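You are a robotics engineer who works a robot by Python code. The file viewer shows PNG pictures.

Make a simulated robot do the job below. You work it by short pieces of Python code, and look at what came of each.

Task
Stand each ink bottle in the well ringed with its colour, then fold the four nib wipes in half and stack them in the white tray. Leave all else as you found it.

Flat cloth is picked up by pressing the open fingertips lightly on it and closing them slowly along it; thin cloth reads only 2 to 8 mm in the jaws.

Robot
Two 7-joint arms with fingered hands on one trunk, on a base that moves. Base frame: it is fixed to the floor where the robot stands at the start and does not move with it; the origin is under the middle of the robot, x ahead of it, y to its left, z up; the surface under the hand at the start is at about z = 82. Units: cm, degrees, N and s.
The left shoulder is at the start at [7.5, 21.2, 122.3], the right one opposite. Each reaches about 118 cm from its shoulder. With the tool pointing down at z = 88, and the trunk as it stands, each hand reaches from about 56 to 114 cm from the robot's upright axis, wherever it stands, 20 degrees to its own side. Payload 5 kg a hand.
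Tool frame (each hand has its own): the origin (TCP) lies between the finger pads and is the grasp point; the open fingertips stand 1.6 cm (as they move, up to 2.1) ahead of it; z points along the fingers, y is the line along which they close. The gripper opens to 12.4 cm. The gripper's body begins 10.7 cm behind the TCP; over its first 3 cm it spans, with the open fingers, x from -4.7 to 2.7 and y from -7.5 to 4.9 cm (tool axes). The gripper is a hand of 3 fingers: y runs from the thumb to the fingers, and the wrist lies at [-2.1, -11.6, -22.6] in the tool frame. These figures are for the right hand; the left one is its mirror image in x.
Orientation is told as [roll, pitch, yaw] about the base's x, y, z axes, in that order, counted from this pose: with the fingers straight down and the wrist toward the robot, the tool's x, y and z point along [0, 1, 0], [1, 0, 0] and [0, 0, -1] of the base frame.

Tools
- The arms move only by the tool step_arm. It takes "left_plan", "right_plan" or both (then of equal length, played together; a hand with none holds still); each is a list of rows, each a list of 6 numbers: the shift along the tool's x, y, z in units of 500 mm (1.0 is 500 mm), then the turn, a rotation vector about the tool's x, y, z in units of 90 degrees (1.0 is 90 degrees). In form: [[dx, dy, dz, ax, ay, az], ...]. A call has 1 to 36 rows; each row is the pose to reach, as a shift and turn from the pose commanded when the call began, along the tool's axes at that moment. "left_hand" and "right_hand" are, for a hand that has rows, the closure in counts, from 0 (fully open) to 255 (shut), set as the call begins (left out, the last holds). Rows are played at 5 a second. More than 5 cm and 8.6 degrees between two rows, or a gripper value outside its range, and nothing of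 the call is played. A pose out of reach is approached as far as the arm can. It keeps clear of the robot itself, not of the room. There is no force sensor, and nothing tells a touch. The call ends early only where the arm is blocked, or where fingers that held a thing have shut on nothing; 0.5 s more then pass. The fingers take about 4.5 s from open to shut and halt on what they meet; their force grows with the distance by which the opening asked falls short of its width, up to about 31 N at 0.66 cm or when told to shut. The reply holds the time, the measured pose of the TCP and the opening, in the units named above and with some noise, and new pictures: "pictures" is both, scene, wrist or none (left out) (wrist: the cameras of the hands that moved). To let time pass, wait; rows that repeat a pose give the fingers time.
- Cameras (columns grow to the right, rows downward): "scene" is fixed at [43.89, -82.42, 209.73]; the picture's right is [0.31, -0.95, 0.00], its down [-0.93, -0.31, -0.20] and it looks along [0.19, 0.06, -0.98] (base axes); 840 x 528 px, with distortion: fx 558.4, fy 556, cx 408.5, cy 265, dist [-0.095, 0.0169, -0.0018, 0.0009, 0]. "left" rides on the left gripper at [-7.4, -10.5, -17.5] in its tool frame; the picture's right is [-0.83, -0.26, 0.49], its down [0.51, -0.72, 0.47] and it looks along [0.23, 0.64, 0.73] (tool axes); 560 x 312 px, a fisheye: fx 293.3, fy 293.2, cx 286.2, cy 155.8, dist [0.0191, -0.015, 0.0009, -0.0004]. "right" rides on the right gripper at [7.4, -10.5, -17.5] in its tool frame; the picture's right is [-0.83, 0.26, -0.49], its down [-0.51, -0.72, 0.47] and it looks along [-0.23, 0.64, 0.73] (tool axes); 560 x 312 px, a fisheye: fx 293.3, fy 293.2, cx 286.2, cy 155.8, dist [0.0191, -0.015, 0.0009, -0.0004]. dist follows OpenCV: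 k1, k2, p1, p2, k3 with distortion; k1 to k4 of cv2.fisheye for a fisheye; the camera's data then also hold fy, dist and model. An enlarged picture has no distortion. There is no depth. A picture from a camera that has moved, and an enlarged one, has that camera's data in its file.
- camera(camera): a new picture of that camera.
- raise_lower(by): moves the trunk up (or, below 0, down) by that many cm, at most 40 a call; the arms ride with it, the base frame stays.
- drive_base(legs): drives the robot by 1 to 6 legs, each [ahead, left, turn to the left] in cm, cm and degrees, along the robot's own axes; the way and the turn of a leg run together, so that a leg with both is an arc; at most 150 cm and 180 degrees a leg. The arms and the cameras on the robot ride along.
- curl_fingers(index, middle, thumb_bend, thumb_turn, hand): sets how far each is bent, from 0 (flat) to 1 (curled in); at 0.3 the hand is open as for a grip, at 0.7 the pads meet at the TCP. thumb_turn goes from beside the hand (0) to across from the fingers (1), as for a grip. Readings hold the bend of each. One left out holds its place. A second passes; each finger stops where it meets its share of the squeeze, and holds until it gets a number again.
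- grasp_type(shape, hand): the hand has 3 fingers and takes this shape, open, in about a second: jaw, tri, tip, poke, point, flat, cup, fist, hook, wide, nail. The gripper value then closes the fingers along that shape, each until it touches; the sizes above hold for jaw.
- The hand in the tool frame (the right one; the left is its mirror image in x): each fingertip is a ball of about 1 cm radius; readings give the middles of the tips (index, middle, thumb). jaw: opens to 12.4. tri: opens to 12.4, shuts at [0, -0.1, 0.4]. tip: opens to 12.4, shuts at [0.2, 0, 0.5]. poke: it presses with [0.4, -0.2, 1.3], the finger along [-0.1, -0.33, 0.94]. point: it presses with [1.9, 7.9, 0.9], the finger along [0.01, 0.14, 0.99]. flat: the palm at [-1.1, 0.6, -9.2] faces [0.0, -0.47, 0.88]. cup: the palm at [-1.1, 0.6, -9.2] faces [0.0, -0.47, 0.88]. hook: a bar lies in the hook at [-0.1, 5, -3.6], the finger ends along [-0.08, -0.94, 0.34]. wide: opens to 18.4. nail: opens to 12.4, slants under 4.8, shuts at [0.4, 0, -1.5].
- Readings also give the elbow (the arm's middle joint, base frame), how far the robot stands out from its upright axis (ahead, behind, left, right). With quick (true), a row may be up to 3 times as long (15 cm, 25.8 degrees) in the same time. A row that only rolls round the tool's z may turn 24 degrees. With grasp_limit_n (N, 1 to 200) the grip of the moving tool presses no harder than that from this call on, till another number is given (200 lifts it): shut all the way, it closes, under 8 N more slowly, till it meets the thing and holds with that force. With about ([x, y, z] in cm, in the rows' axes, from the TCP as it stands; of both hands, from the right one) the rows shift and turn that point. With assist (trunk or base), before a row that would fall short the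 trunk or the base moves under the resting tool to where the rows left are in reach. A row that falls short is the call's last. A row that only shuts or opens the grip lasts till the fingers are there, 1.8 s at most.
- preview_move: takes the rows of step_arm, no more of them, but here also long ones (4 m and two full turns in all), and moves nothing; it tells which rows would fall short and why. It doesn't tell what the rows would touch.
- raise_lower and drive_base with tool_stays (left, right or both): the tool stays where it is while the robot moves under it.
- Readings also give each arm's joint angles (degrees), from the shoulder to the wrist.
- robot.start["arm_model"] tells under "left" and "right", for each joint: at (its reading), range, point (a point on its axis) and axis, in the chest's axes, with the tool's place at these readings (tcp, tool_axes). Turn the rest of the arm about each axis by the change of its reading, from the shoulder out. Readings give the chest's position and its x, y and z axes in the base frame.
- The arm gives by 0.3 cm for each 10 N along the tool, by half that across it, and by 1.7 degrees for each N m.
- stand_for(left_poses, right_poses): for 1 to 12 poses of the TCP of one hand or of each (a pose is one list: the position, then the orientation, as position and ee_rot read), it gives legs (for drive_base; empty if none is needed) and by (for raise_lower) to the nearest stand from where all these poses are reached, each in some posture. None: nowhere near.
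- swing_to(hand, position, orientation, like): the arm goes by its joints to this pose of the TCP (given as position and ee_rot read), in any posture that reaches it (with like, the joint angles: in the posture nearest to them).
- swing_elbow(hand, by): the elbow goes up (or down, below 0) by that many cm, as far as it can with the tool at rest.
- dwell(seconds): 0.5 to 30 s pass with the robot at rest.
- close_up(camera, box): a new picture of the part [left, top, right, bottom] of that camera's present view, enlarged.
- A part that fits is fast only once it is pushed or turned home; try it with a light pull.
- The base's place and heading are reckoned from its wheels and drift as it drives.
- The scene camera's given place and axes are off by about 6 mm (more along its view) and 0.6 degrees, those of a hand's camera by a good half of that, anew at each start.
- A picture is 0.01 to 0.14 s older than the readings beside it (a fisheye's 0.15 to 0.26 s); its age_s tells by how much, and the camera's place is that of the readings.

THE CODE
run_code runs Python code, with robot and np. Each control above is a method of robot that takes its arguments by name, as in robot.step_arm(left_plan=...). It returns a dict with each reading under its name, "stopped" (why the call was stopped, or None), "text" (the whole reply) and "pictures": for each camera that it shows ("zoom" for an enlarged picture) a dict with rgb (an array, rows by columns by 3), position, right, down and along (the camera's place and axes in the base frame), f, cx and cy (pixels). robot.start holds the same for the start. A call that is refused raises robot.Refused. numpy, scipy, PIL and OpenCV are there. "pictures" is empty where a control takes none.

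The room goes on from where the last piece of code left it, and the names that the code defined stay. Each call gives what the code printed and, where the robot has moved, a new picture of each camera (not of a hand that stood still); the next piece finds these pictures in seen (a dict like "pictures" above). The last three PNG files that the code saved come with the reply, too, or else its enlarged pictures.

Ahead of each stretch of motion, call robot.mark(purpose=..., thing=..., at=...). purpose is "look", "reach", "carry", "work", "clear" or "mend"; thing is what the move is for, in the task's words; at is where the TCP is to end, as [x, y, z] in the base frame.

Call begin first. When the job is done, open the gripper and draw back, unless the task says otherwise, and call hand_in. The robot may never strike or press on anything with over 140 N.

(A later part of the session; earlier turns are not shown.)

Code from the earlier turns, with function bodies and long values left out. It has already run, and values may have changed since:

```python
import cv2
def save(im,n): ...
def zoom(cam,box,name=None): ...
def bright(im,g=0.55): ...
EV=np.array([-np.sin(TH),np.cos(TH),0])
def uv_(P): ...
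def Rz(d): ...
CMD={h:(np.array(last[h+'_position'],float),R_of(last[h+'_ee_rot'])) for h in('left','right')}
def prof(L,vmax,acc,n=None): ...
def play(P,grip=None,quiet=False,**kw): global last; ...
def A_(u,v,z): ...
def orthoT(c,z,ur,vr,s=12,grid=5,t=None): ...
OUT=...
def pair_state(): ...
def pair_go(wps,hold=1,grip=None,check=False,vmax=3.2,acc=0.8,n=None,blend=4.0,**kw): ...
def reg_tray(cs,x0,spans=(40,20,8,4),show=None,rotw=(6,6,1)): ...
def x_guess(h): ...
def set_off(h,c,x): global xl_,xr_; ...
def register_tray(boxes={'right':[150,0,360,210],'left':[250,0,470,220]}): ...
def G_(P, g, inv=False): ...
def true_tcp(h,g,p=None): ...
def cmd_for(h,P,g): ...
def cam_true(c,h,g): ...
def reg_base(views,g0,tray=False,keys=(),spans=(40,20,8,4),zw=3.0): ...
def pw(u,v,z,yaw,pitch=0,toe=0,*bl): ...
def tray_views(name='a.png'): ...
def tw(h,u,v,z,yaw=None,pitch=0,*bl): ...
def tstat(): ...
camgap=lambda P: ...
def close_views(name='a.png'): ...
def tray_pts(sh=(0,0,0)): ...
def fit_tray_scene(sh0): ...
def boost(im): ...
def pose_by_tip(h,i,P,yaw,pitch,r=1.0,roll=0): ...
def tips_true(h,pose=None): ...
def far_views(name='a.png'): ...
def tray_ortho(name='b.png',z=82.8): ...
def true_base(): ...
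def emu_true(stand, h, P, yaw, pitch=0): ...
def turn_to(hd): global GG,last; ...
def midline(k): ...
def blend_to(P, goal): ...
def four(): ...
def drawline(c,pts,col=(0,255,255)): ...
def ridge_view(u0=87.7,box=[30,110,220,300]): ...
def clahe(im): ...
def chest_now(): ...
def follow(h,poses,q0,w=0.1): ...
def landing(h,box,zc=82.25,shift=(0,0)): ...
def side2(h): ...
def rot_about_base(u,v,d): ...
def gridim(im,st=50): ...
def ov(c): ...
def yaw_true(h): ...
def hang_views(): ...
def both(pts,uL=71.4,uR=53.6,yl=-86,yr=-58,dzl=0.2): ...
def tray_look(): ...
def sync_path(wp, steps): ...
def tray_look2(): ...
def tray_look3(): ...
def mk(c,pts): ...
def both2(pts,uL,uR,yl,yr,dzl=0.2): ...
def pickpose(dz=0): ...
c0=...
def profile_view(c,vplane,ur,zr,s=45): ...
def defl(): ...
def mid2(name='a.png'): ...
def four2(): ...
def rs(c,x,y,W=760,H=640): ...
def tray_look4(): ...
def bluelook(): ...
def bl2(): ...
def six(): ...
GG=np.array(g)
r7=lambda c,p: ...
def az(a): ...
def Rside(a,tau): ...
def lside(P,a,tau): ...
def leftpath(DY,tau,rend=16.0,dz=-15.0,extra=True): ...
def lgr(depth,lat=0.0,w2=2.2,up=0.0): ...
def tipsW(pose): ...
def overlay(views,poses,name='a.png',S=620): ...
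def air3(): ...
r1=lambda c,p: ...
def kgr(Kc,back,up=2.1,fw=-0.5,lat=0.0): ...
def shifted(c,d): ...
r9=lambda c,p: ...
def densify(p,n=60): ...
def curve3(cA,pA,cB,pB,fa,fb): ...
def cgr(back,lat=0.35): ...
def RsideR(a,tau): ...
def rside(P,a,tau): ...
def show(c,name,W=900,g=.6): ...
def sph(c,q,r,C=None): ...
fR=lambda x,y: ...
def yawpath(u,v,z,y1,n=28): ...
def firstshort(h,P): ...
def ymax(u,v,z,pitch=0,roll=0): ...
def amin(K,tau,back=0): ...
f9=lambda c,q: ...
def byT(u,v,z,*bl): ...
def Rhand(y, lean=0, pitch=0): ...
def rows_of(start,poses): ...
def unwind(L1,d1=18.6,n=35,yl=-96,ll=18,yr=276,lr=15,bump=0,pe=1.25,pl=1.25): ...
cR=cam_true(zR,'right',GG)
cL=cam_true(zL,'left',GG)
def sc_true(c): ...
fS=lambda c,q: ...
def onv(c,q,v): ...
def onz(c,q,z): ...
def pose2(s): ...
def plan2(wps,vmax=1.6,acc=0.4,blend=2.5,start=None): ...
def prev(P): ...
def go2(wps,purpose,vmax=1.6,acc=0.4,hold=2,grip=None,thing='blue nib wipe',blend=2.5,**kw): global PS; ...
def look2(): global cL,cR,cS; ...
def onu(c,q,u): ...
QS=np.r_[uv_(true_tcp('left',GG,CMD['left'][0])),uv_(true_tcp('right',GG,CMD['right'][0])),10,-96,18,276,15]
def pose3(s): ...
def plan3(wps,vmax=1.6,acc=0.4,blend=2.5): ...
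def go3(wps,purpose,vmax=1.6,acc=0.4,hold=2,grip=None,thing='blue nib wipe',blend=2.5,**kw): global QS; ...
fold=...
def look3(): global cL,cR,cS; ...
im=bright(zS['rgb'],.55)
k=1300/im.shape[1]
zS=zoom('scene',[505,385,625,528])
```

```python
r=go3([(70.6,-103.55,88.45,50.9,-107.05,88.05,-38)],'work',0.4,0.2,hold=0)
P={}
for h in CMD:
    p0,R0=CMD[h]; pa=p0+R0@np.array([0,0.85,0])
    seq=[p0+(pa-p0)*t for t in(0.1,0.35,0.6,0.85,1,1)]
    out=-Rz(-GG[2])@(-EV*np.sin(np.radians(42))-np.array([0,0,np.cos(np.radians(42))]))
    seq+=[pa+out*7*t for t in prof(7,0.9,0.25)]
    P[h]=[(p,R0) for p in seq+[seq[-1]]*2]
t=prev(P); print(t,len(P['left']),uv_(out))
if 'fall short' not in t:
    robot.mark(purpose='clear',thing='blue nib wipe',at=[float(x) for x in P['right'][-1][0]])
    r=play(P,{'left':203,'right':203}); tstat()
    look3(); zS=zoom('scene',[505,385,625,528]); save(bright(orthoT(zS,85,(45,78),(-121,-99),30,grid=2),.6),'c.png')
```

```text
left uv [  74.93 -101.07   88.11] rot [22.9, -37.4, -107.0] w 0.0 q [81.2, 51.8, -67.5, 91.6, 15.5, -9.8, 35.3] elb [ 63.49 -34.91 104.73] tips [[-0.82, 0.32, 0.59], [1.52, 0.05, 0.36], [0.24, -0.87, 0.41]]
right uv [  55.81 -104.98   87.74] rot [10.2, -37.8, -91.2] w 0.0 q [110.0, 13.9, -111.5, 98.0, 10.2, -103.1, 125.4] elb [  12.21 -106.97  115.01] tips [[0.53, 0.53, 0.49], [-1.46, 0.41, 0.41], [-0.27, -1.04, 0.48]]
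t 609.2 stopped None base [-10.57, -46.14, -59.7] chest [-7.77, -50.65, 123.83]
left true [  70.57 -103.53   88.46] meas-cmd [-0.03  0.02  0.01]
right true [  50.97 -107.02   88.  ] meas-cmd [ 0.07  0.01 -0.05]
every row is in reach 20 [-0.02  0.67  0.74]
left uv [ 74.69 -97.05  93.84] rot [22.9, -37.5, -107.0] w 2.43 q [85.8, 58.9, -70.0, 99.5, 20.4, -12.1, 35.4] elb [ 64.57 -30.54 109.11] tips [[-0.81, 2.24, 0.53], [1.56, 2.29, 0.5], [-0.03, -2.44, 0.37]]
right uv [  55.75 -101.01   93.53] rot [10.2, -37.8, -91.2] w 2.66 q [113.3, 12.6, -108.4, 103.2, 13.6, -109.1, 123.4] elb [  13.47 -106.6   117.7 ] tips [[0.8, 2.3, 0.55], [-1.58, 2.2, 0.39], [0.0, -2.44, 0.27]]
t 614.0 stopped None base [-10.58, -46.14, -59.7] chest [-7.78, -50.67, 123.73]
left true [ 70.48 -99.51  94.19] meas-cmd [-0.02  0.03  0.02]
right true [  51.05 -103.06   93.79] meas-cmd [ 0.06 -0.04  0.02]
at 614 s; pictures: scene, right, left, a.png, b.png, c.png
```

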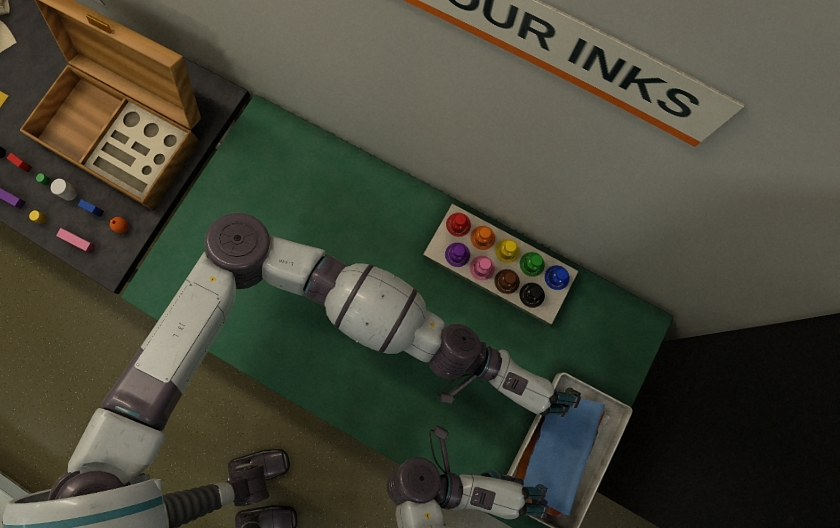

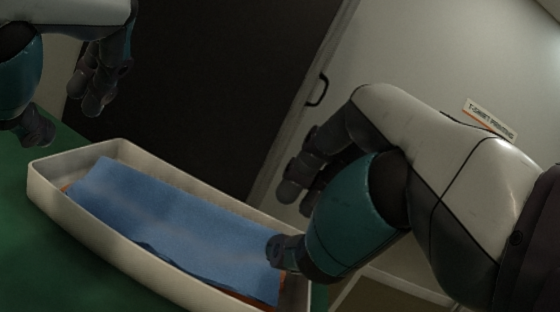

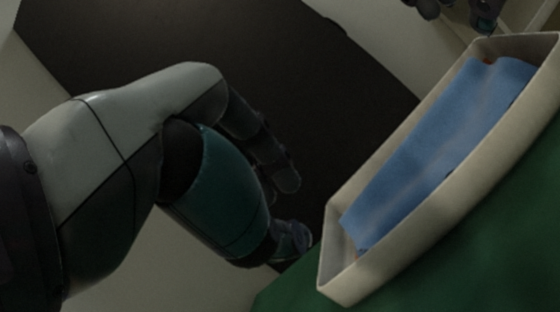

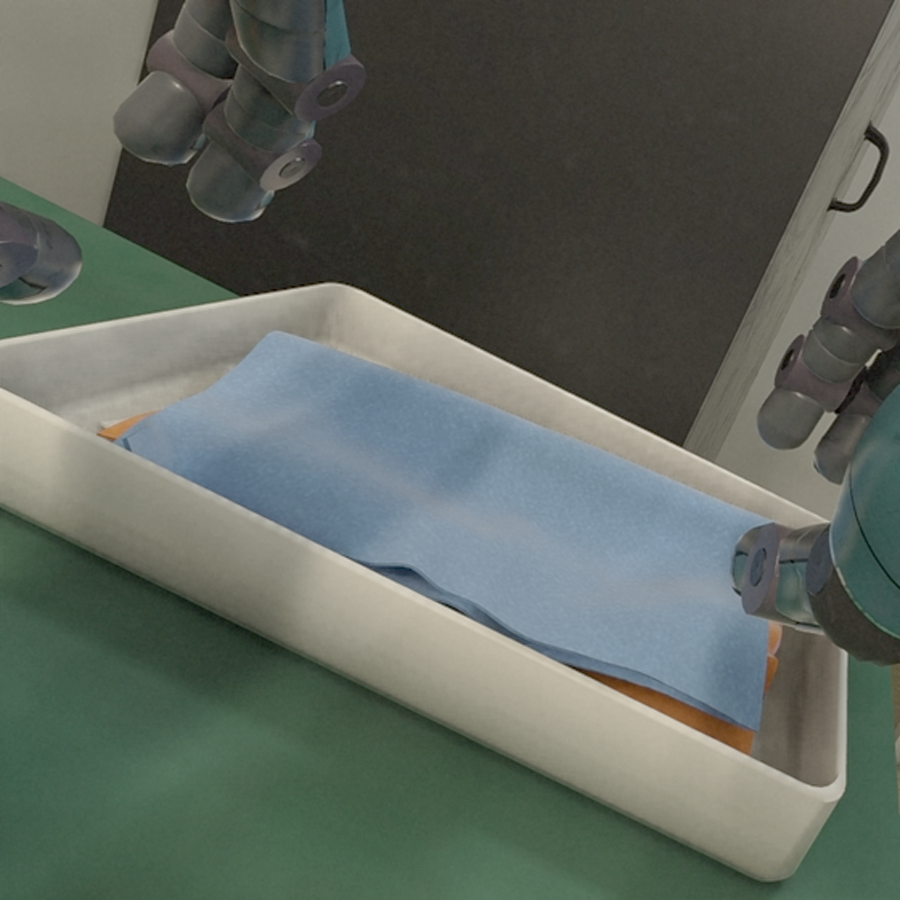

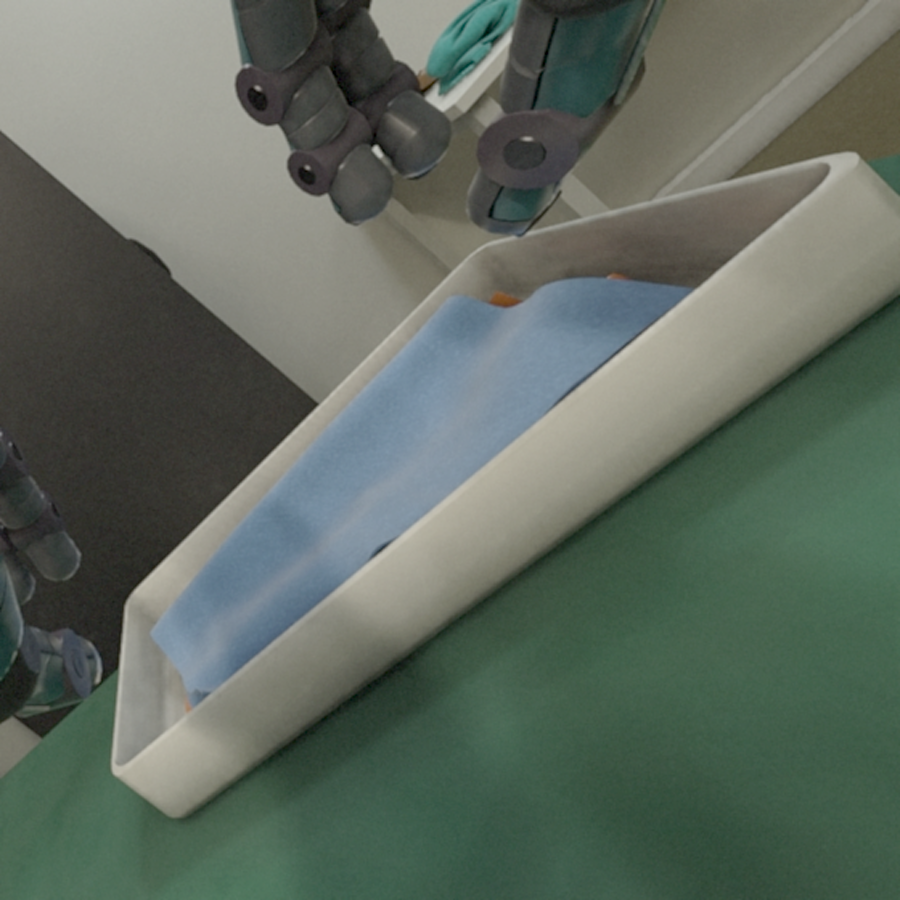

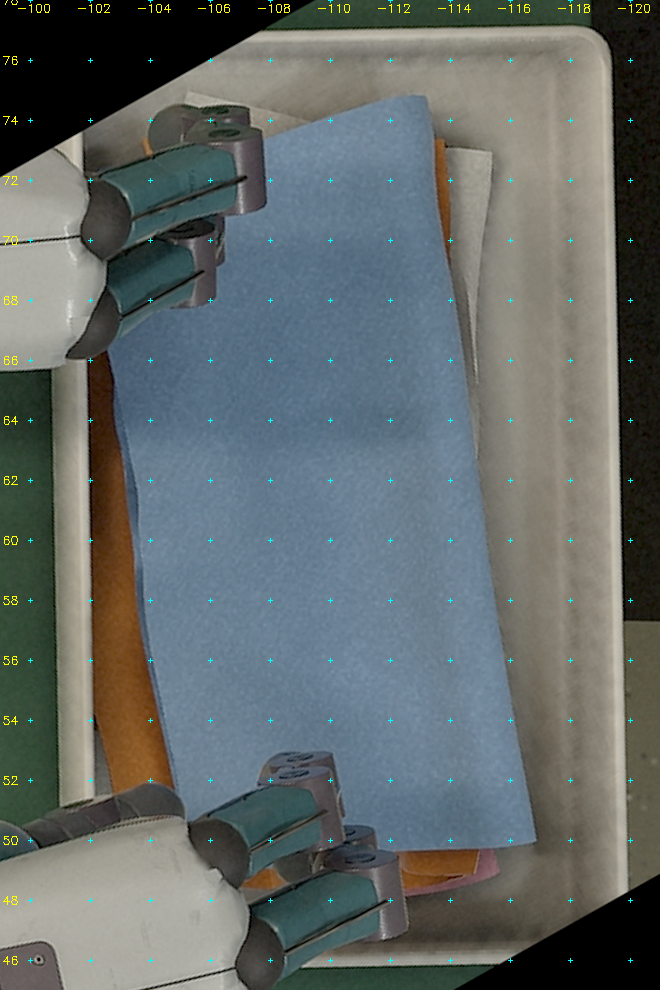

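```python
QS=np.r_[uv_(true_tcp('left',GG,CMD['left'][0])),uv_(true_tcp('right',GG,CMD['right'][0])),QS[6:]]
r=go3([(68,-88,113,44,-92,112,-14,-96,12,276,12)],'clear',2.0,0.5,hold=3,grip={'left':0,'right':0})
print(r['left_grip_width'],r['right_grip_width'])
zS=zoom('scene',[490,360,650,528]); save(bright(orthoT(zS,85,(44,79),(-122,-98),28,grid=2),.6),'c.png')
zR=zoom('right',[60,80,330,312]); zL=zoom('left',[270,30,560,290]); show(zR,'a.png',900,.55); show(zL,'b.png',900,.55)
```

```text
left uv [ 71.76 -85.68 112.7 ] rot [13.4, -13.9, -105.4] w 11.45 q [138.7, 68.2, -104.3, 108.5, 89.8, -40.4, -5.2] elb [ 64.78 -24.88 129.4 ] tips [[-0.92, 7.05, 0.35], [1.59, 7.15, 0.48], [-0.06, -7.21, 0.24]]
right uv [ 48.3  -90.31 111.75] rot [10.7, -14.0, -92.9] w 11.8 q [143.7, 14.8, -104.6, 118.4, 65.0, -100.7, 135.9] elb [   9.27 -104.59  142.41] tips [[0.93, 7.03, 0.42], [-1.62, 7.07, 0.47], [-0.01, -7.24, 0.15]]
t 618.1 stopped None base [-10.58, -46.14, -59.7] chest [-7.78, -50.7, 123.74]
left true [ 67.97 -88.04 113.05] meas-cmd [-0.04 -0.03  0.05]
right true [ 44.   -92.09 112.01] meas-cmd [-0.01 -0.09  0.01]
11.45 11.8
at 619 s; pictures: scene, right, left, c.png, a.png, b.png
```

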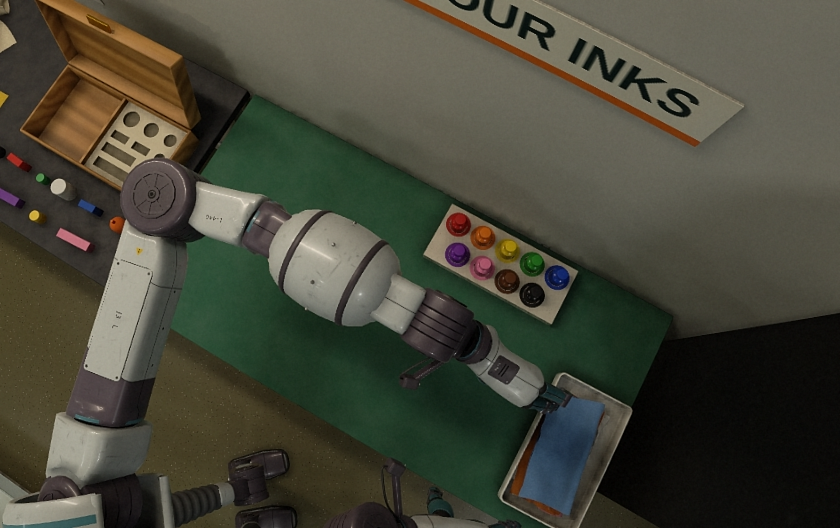

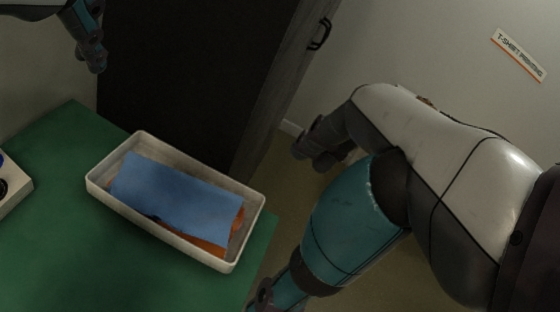

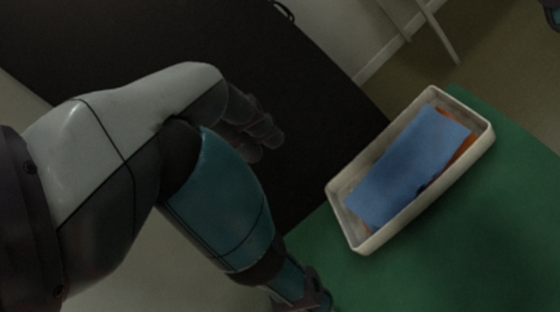

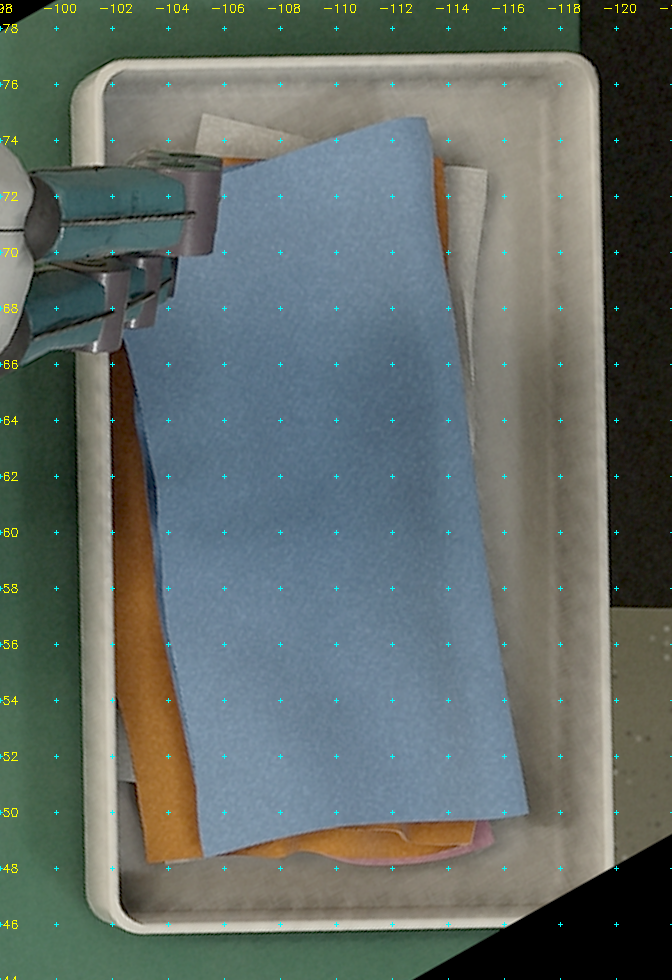

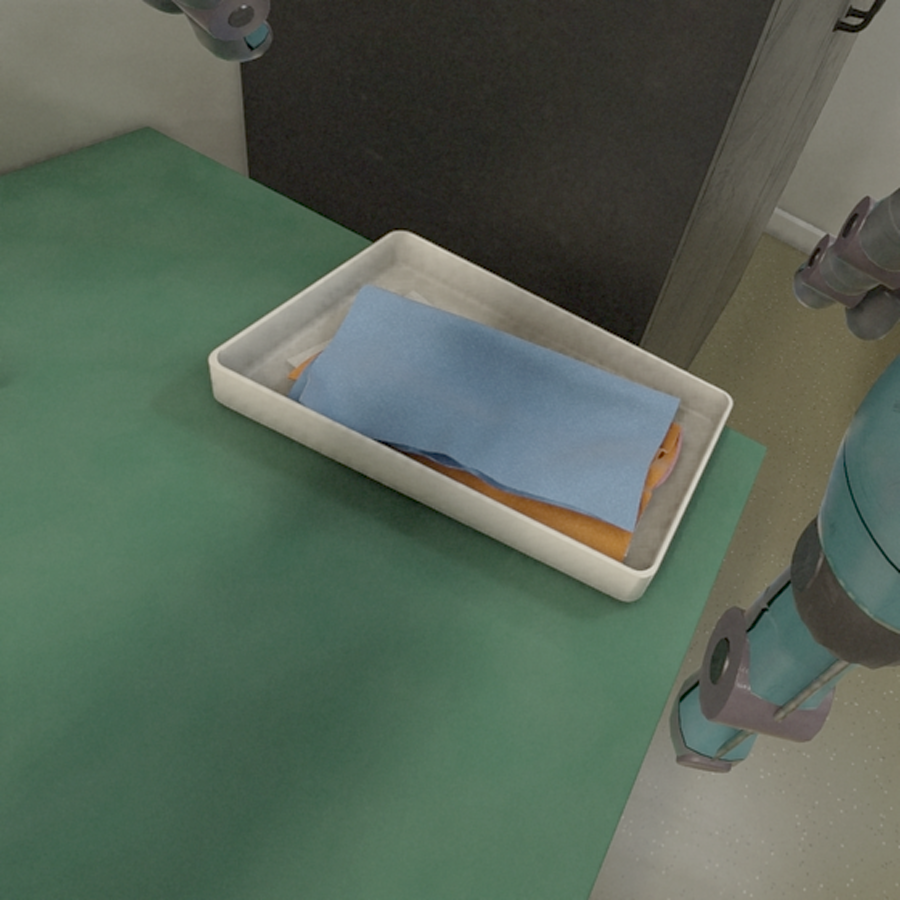

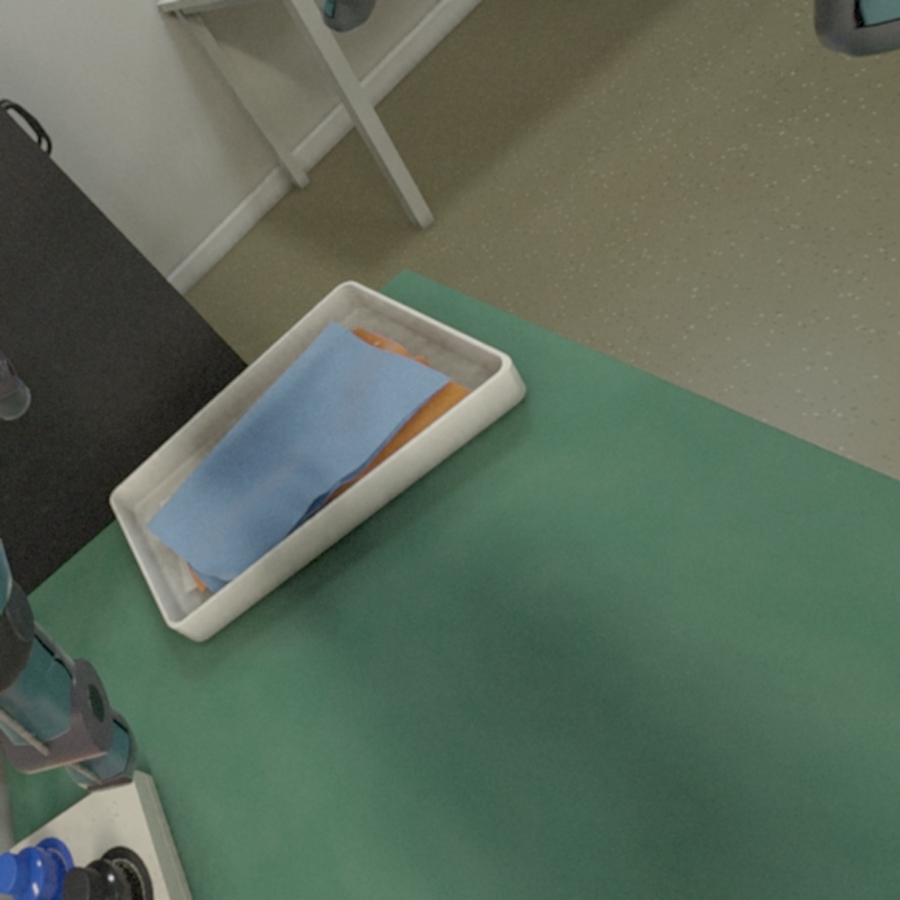

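```python
cN=robot.camera(camera='scene')['pictures']['scene']
save(np.vstack([bright(c0['rgb'],.8),bright(cN['rgb'],.8)]),'a.png')
zK=zoom('scene',[415,195,590,335]); show(zK,'b.png',1100,.7)
z1=zoom('right',[95,165,145,215]); z2=zoom('left',[335,195,385,245]); z3=zoom('right',[200,195,260,262])
save(np.hstack([cv2.resize(bright(z['rgb'],.55),(480,480),interpolation=cv2.INTER_CUBIC) for z in(z1,z2,z3)]),'c.png')
```

```text
at 622 s; pictures: a.png, b.png, c.png
```

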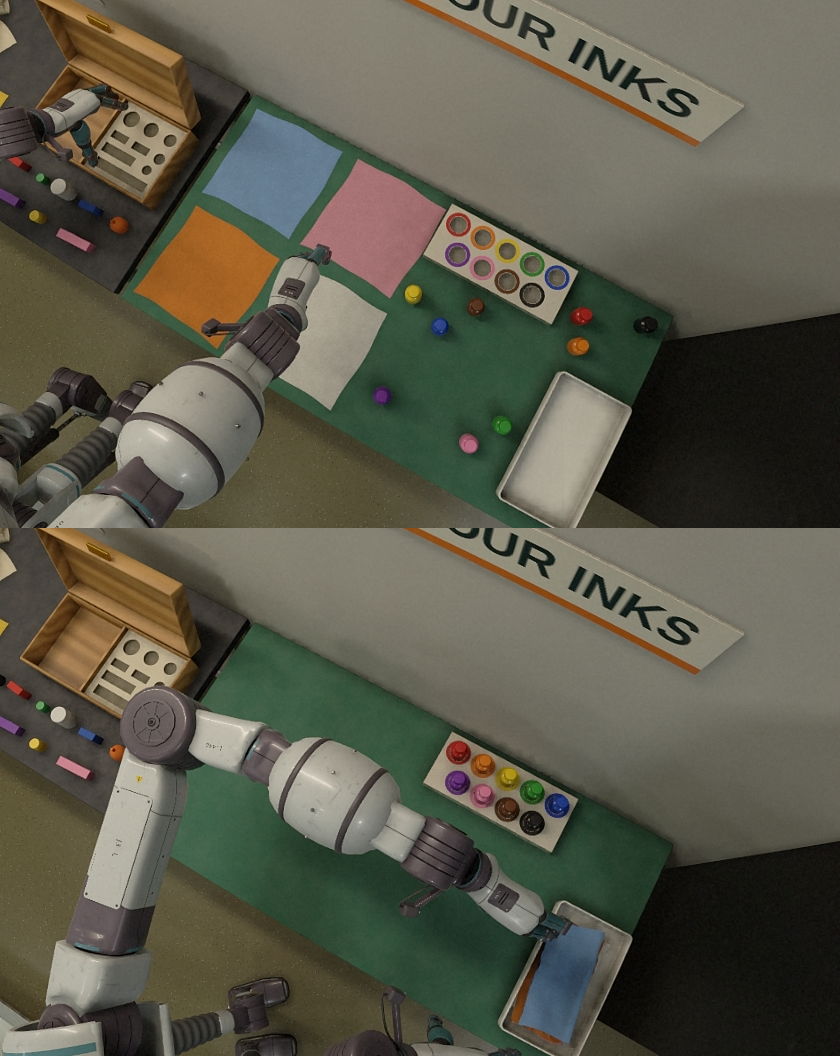

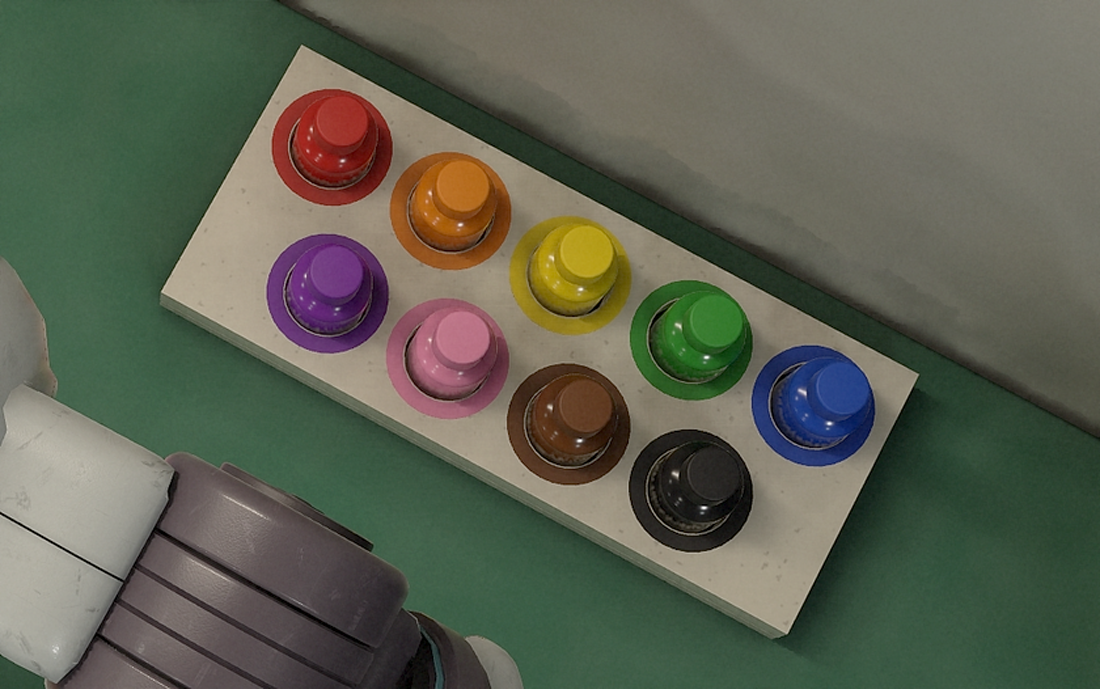

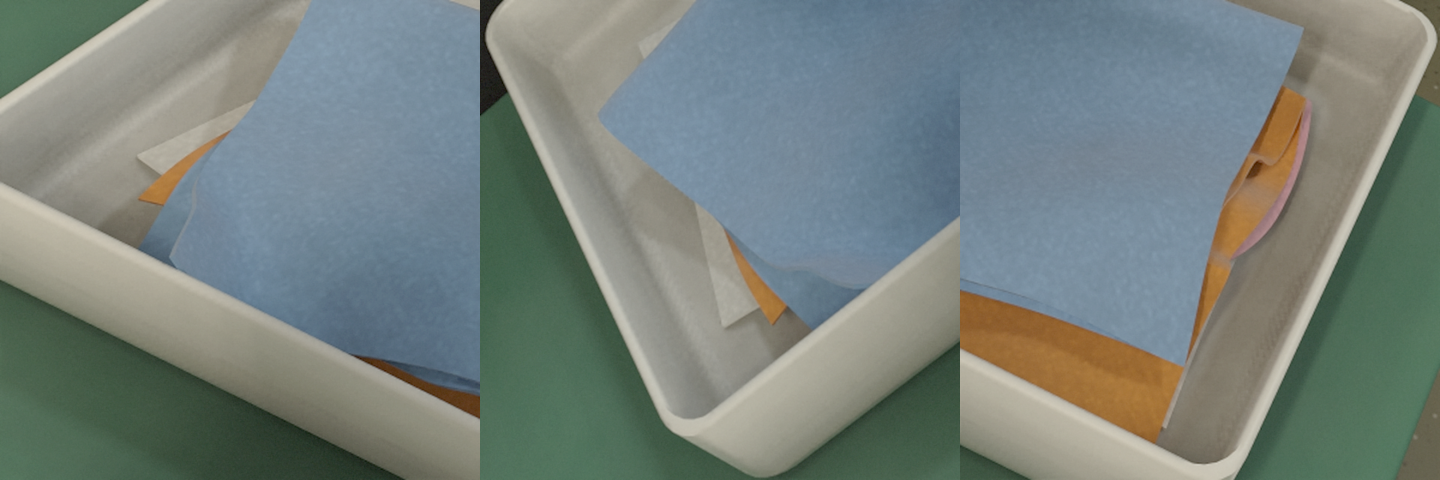

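Request:
hand_in()

```text
Handed in.
```

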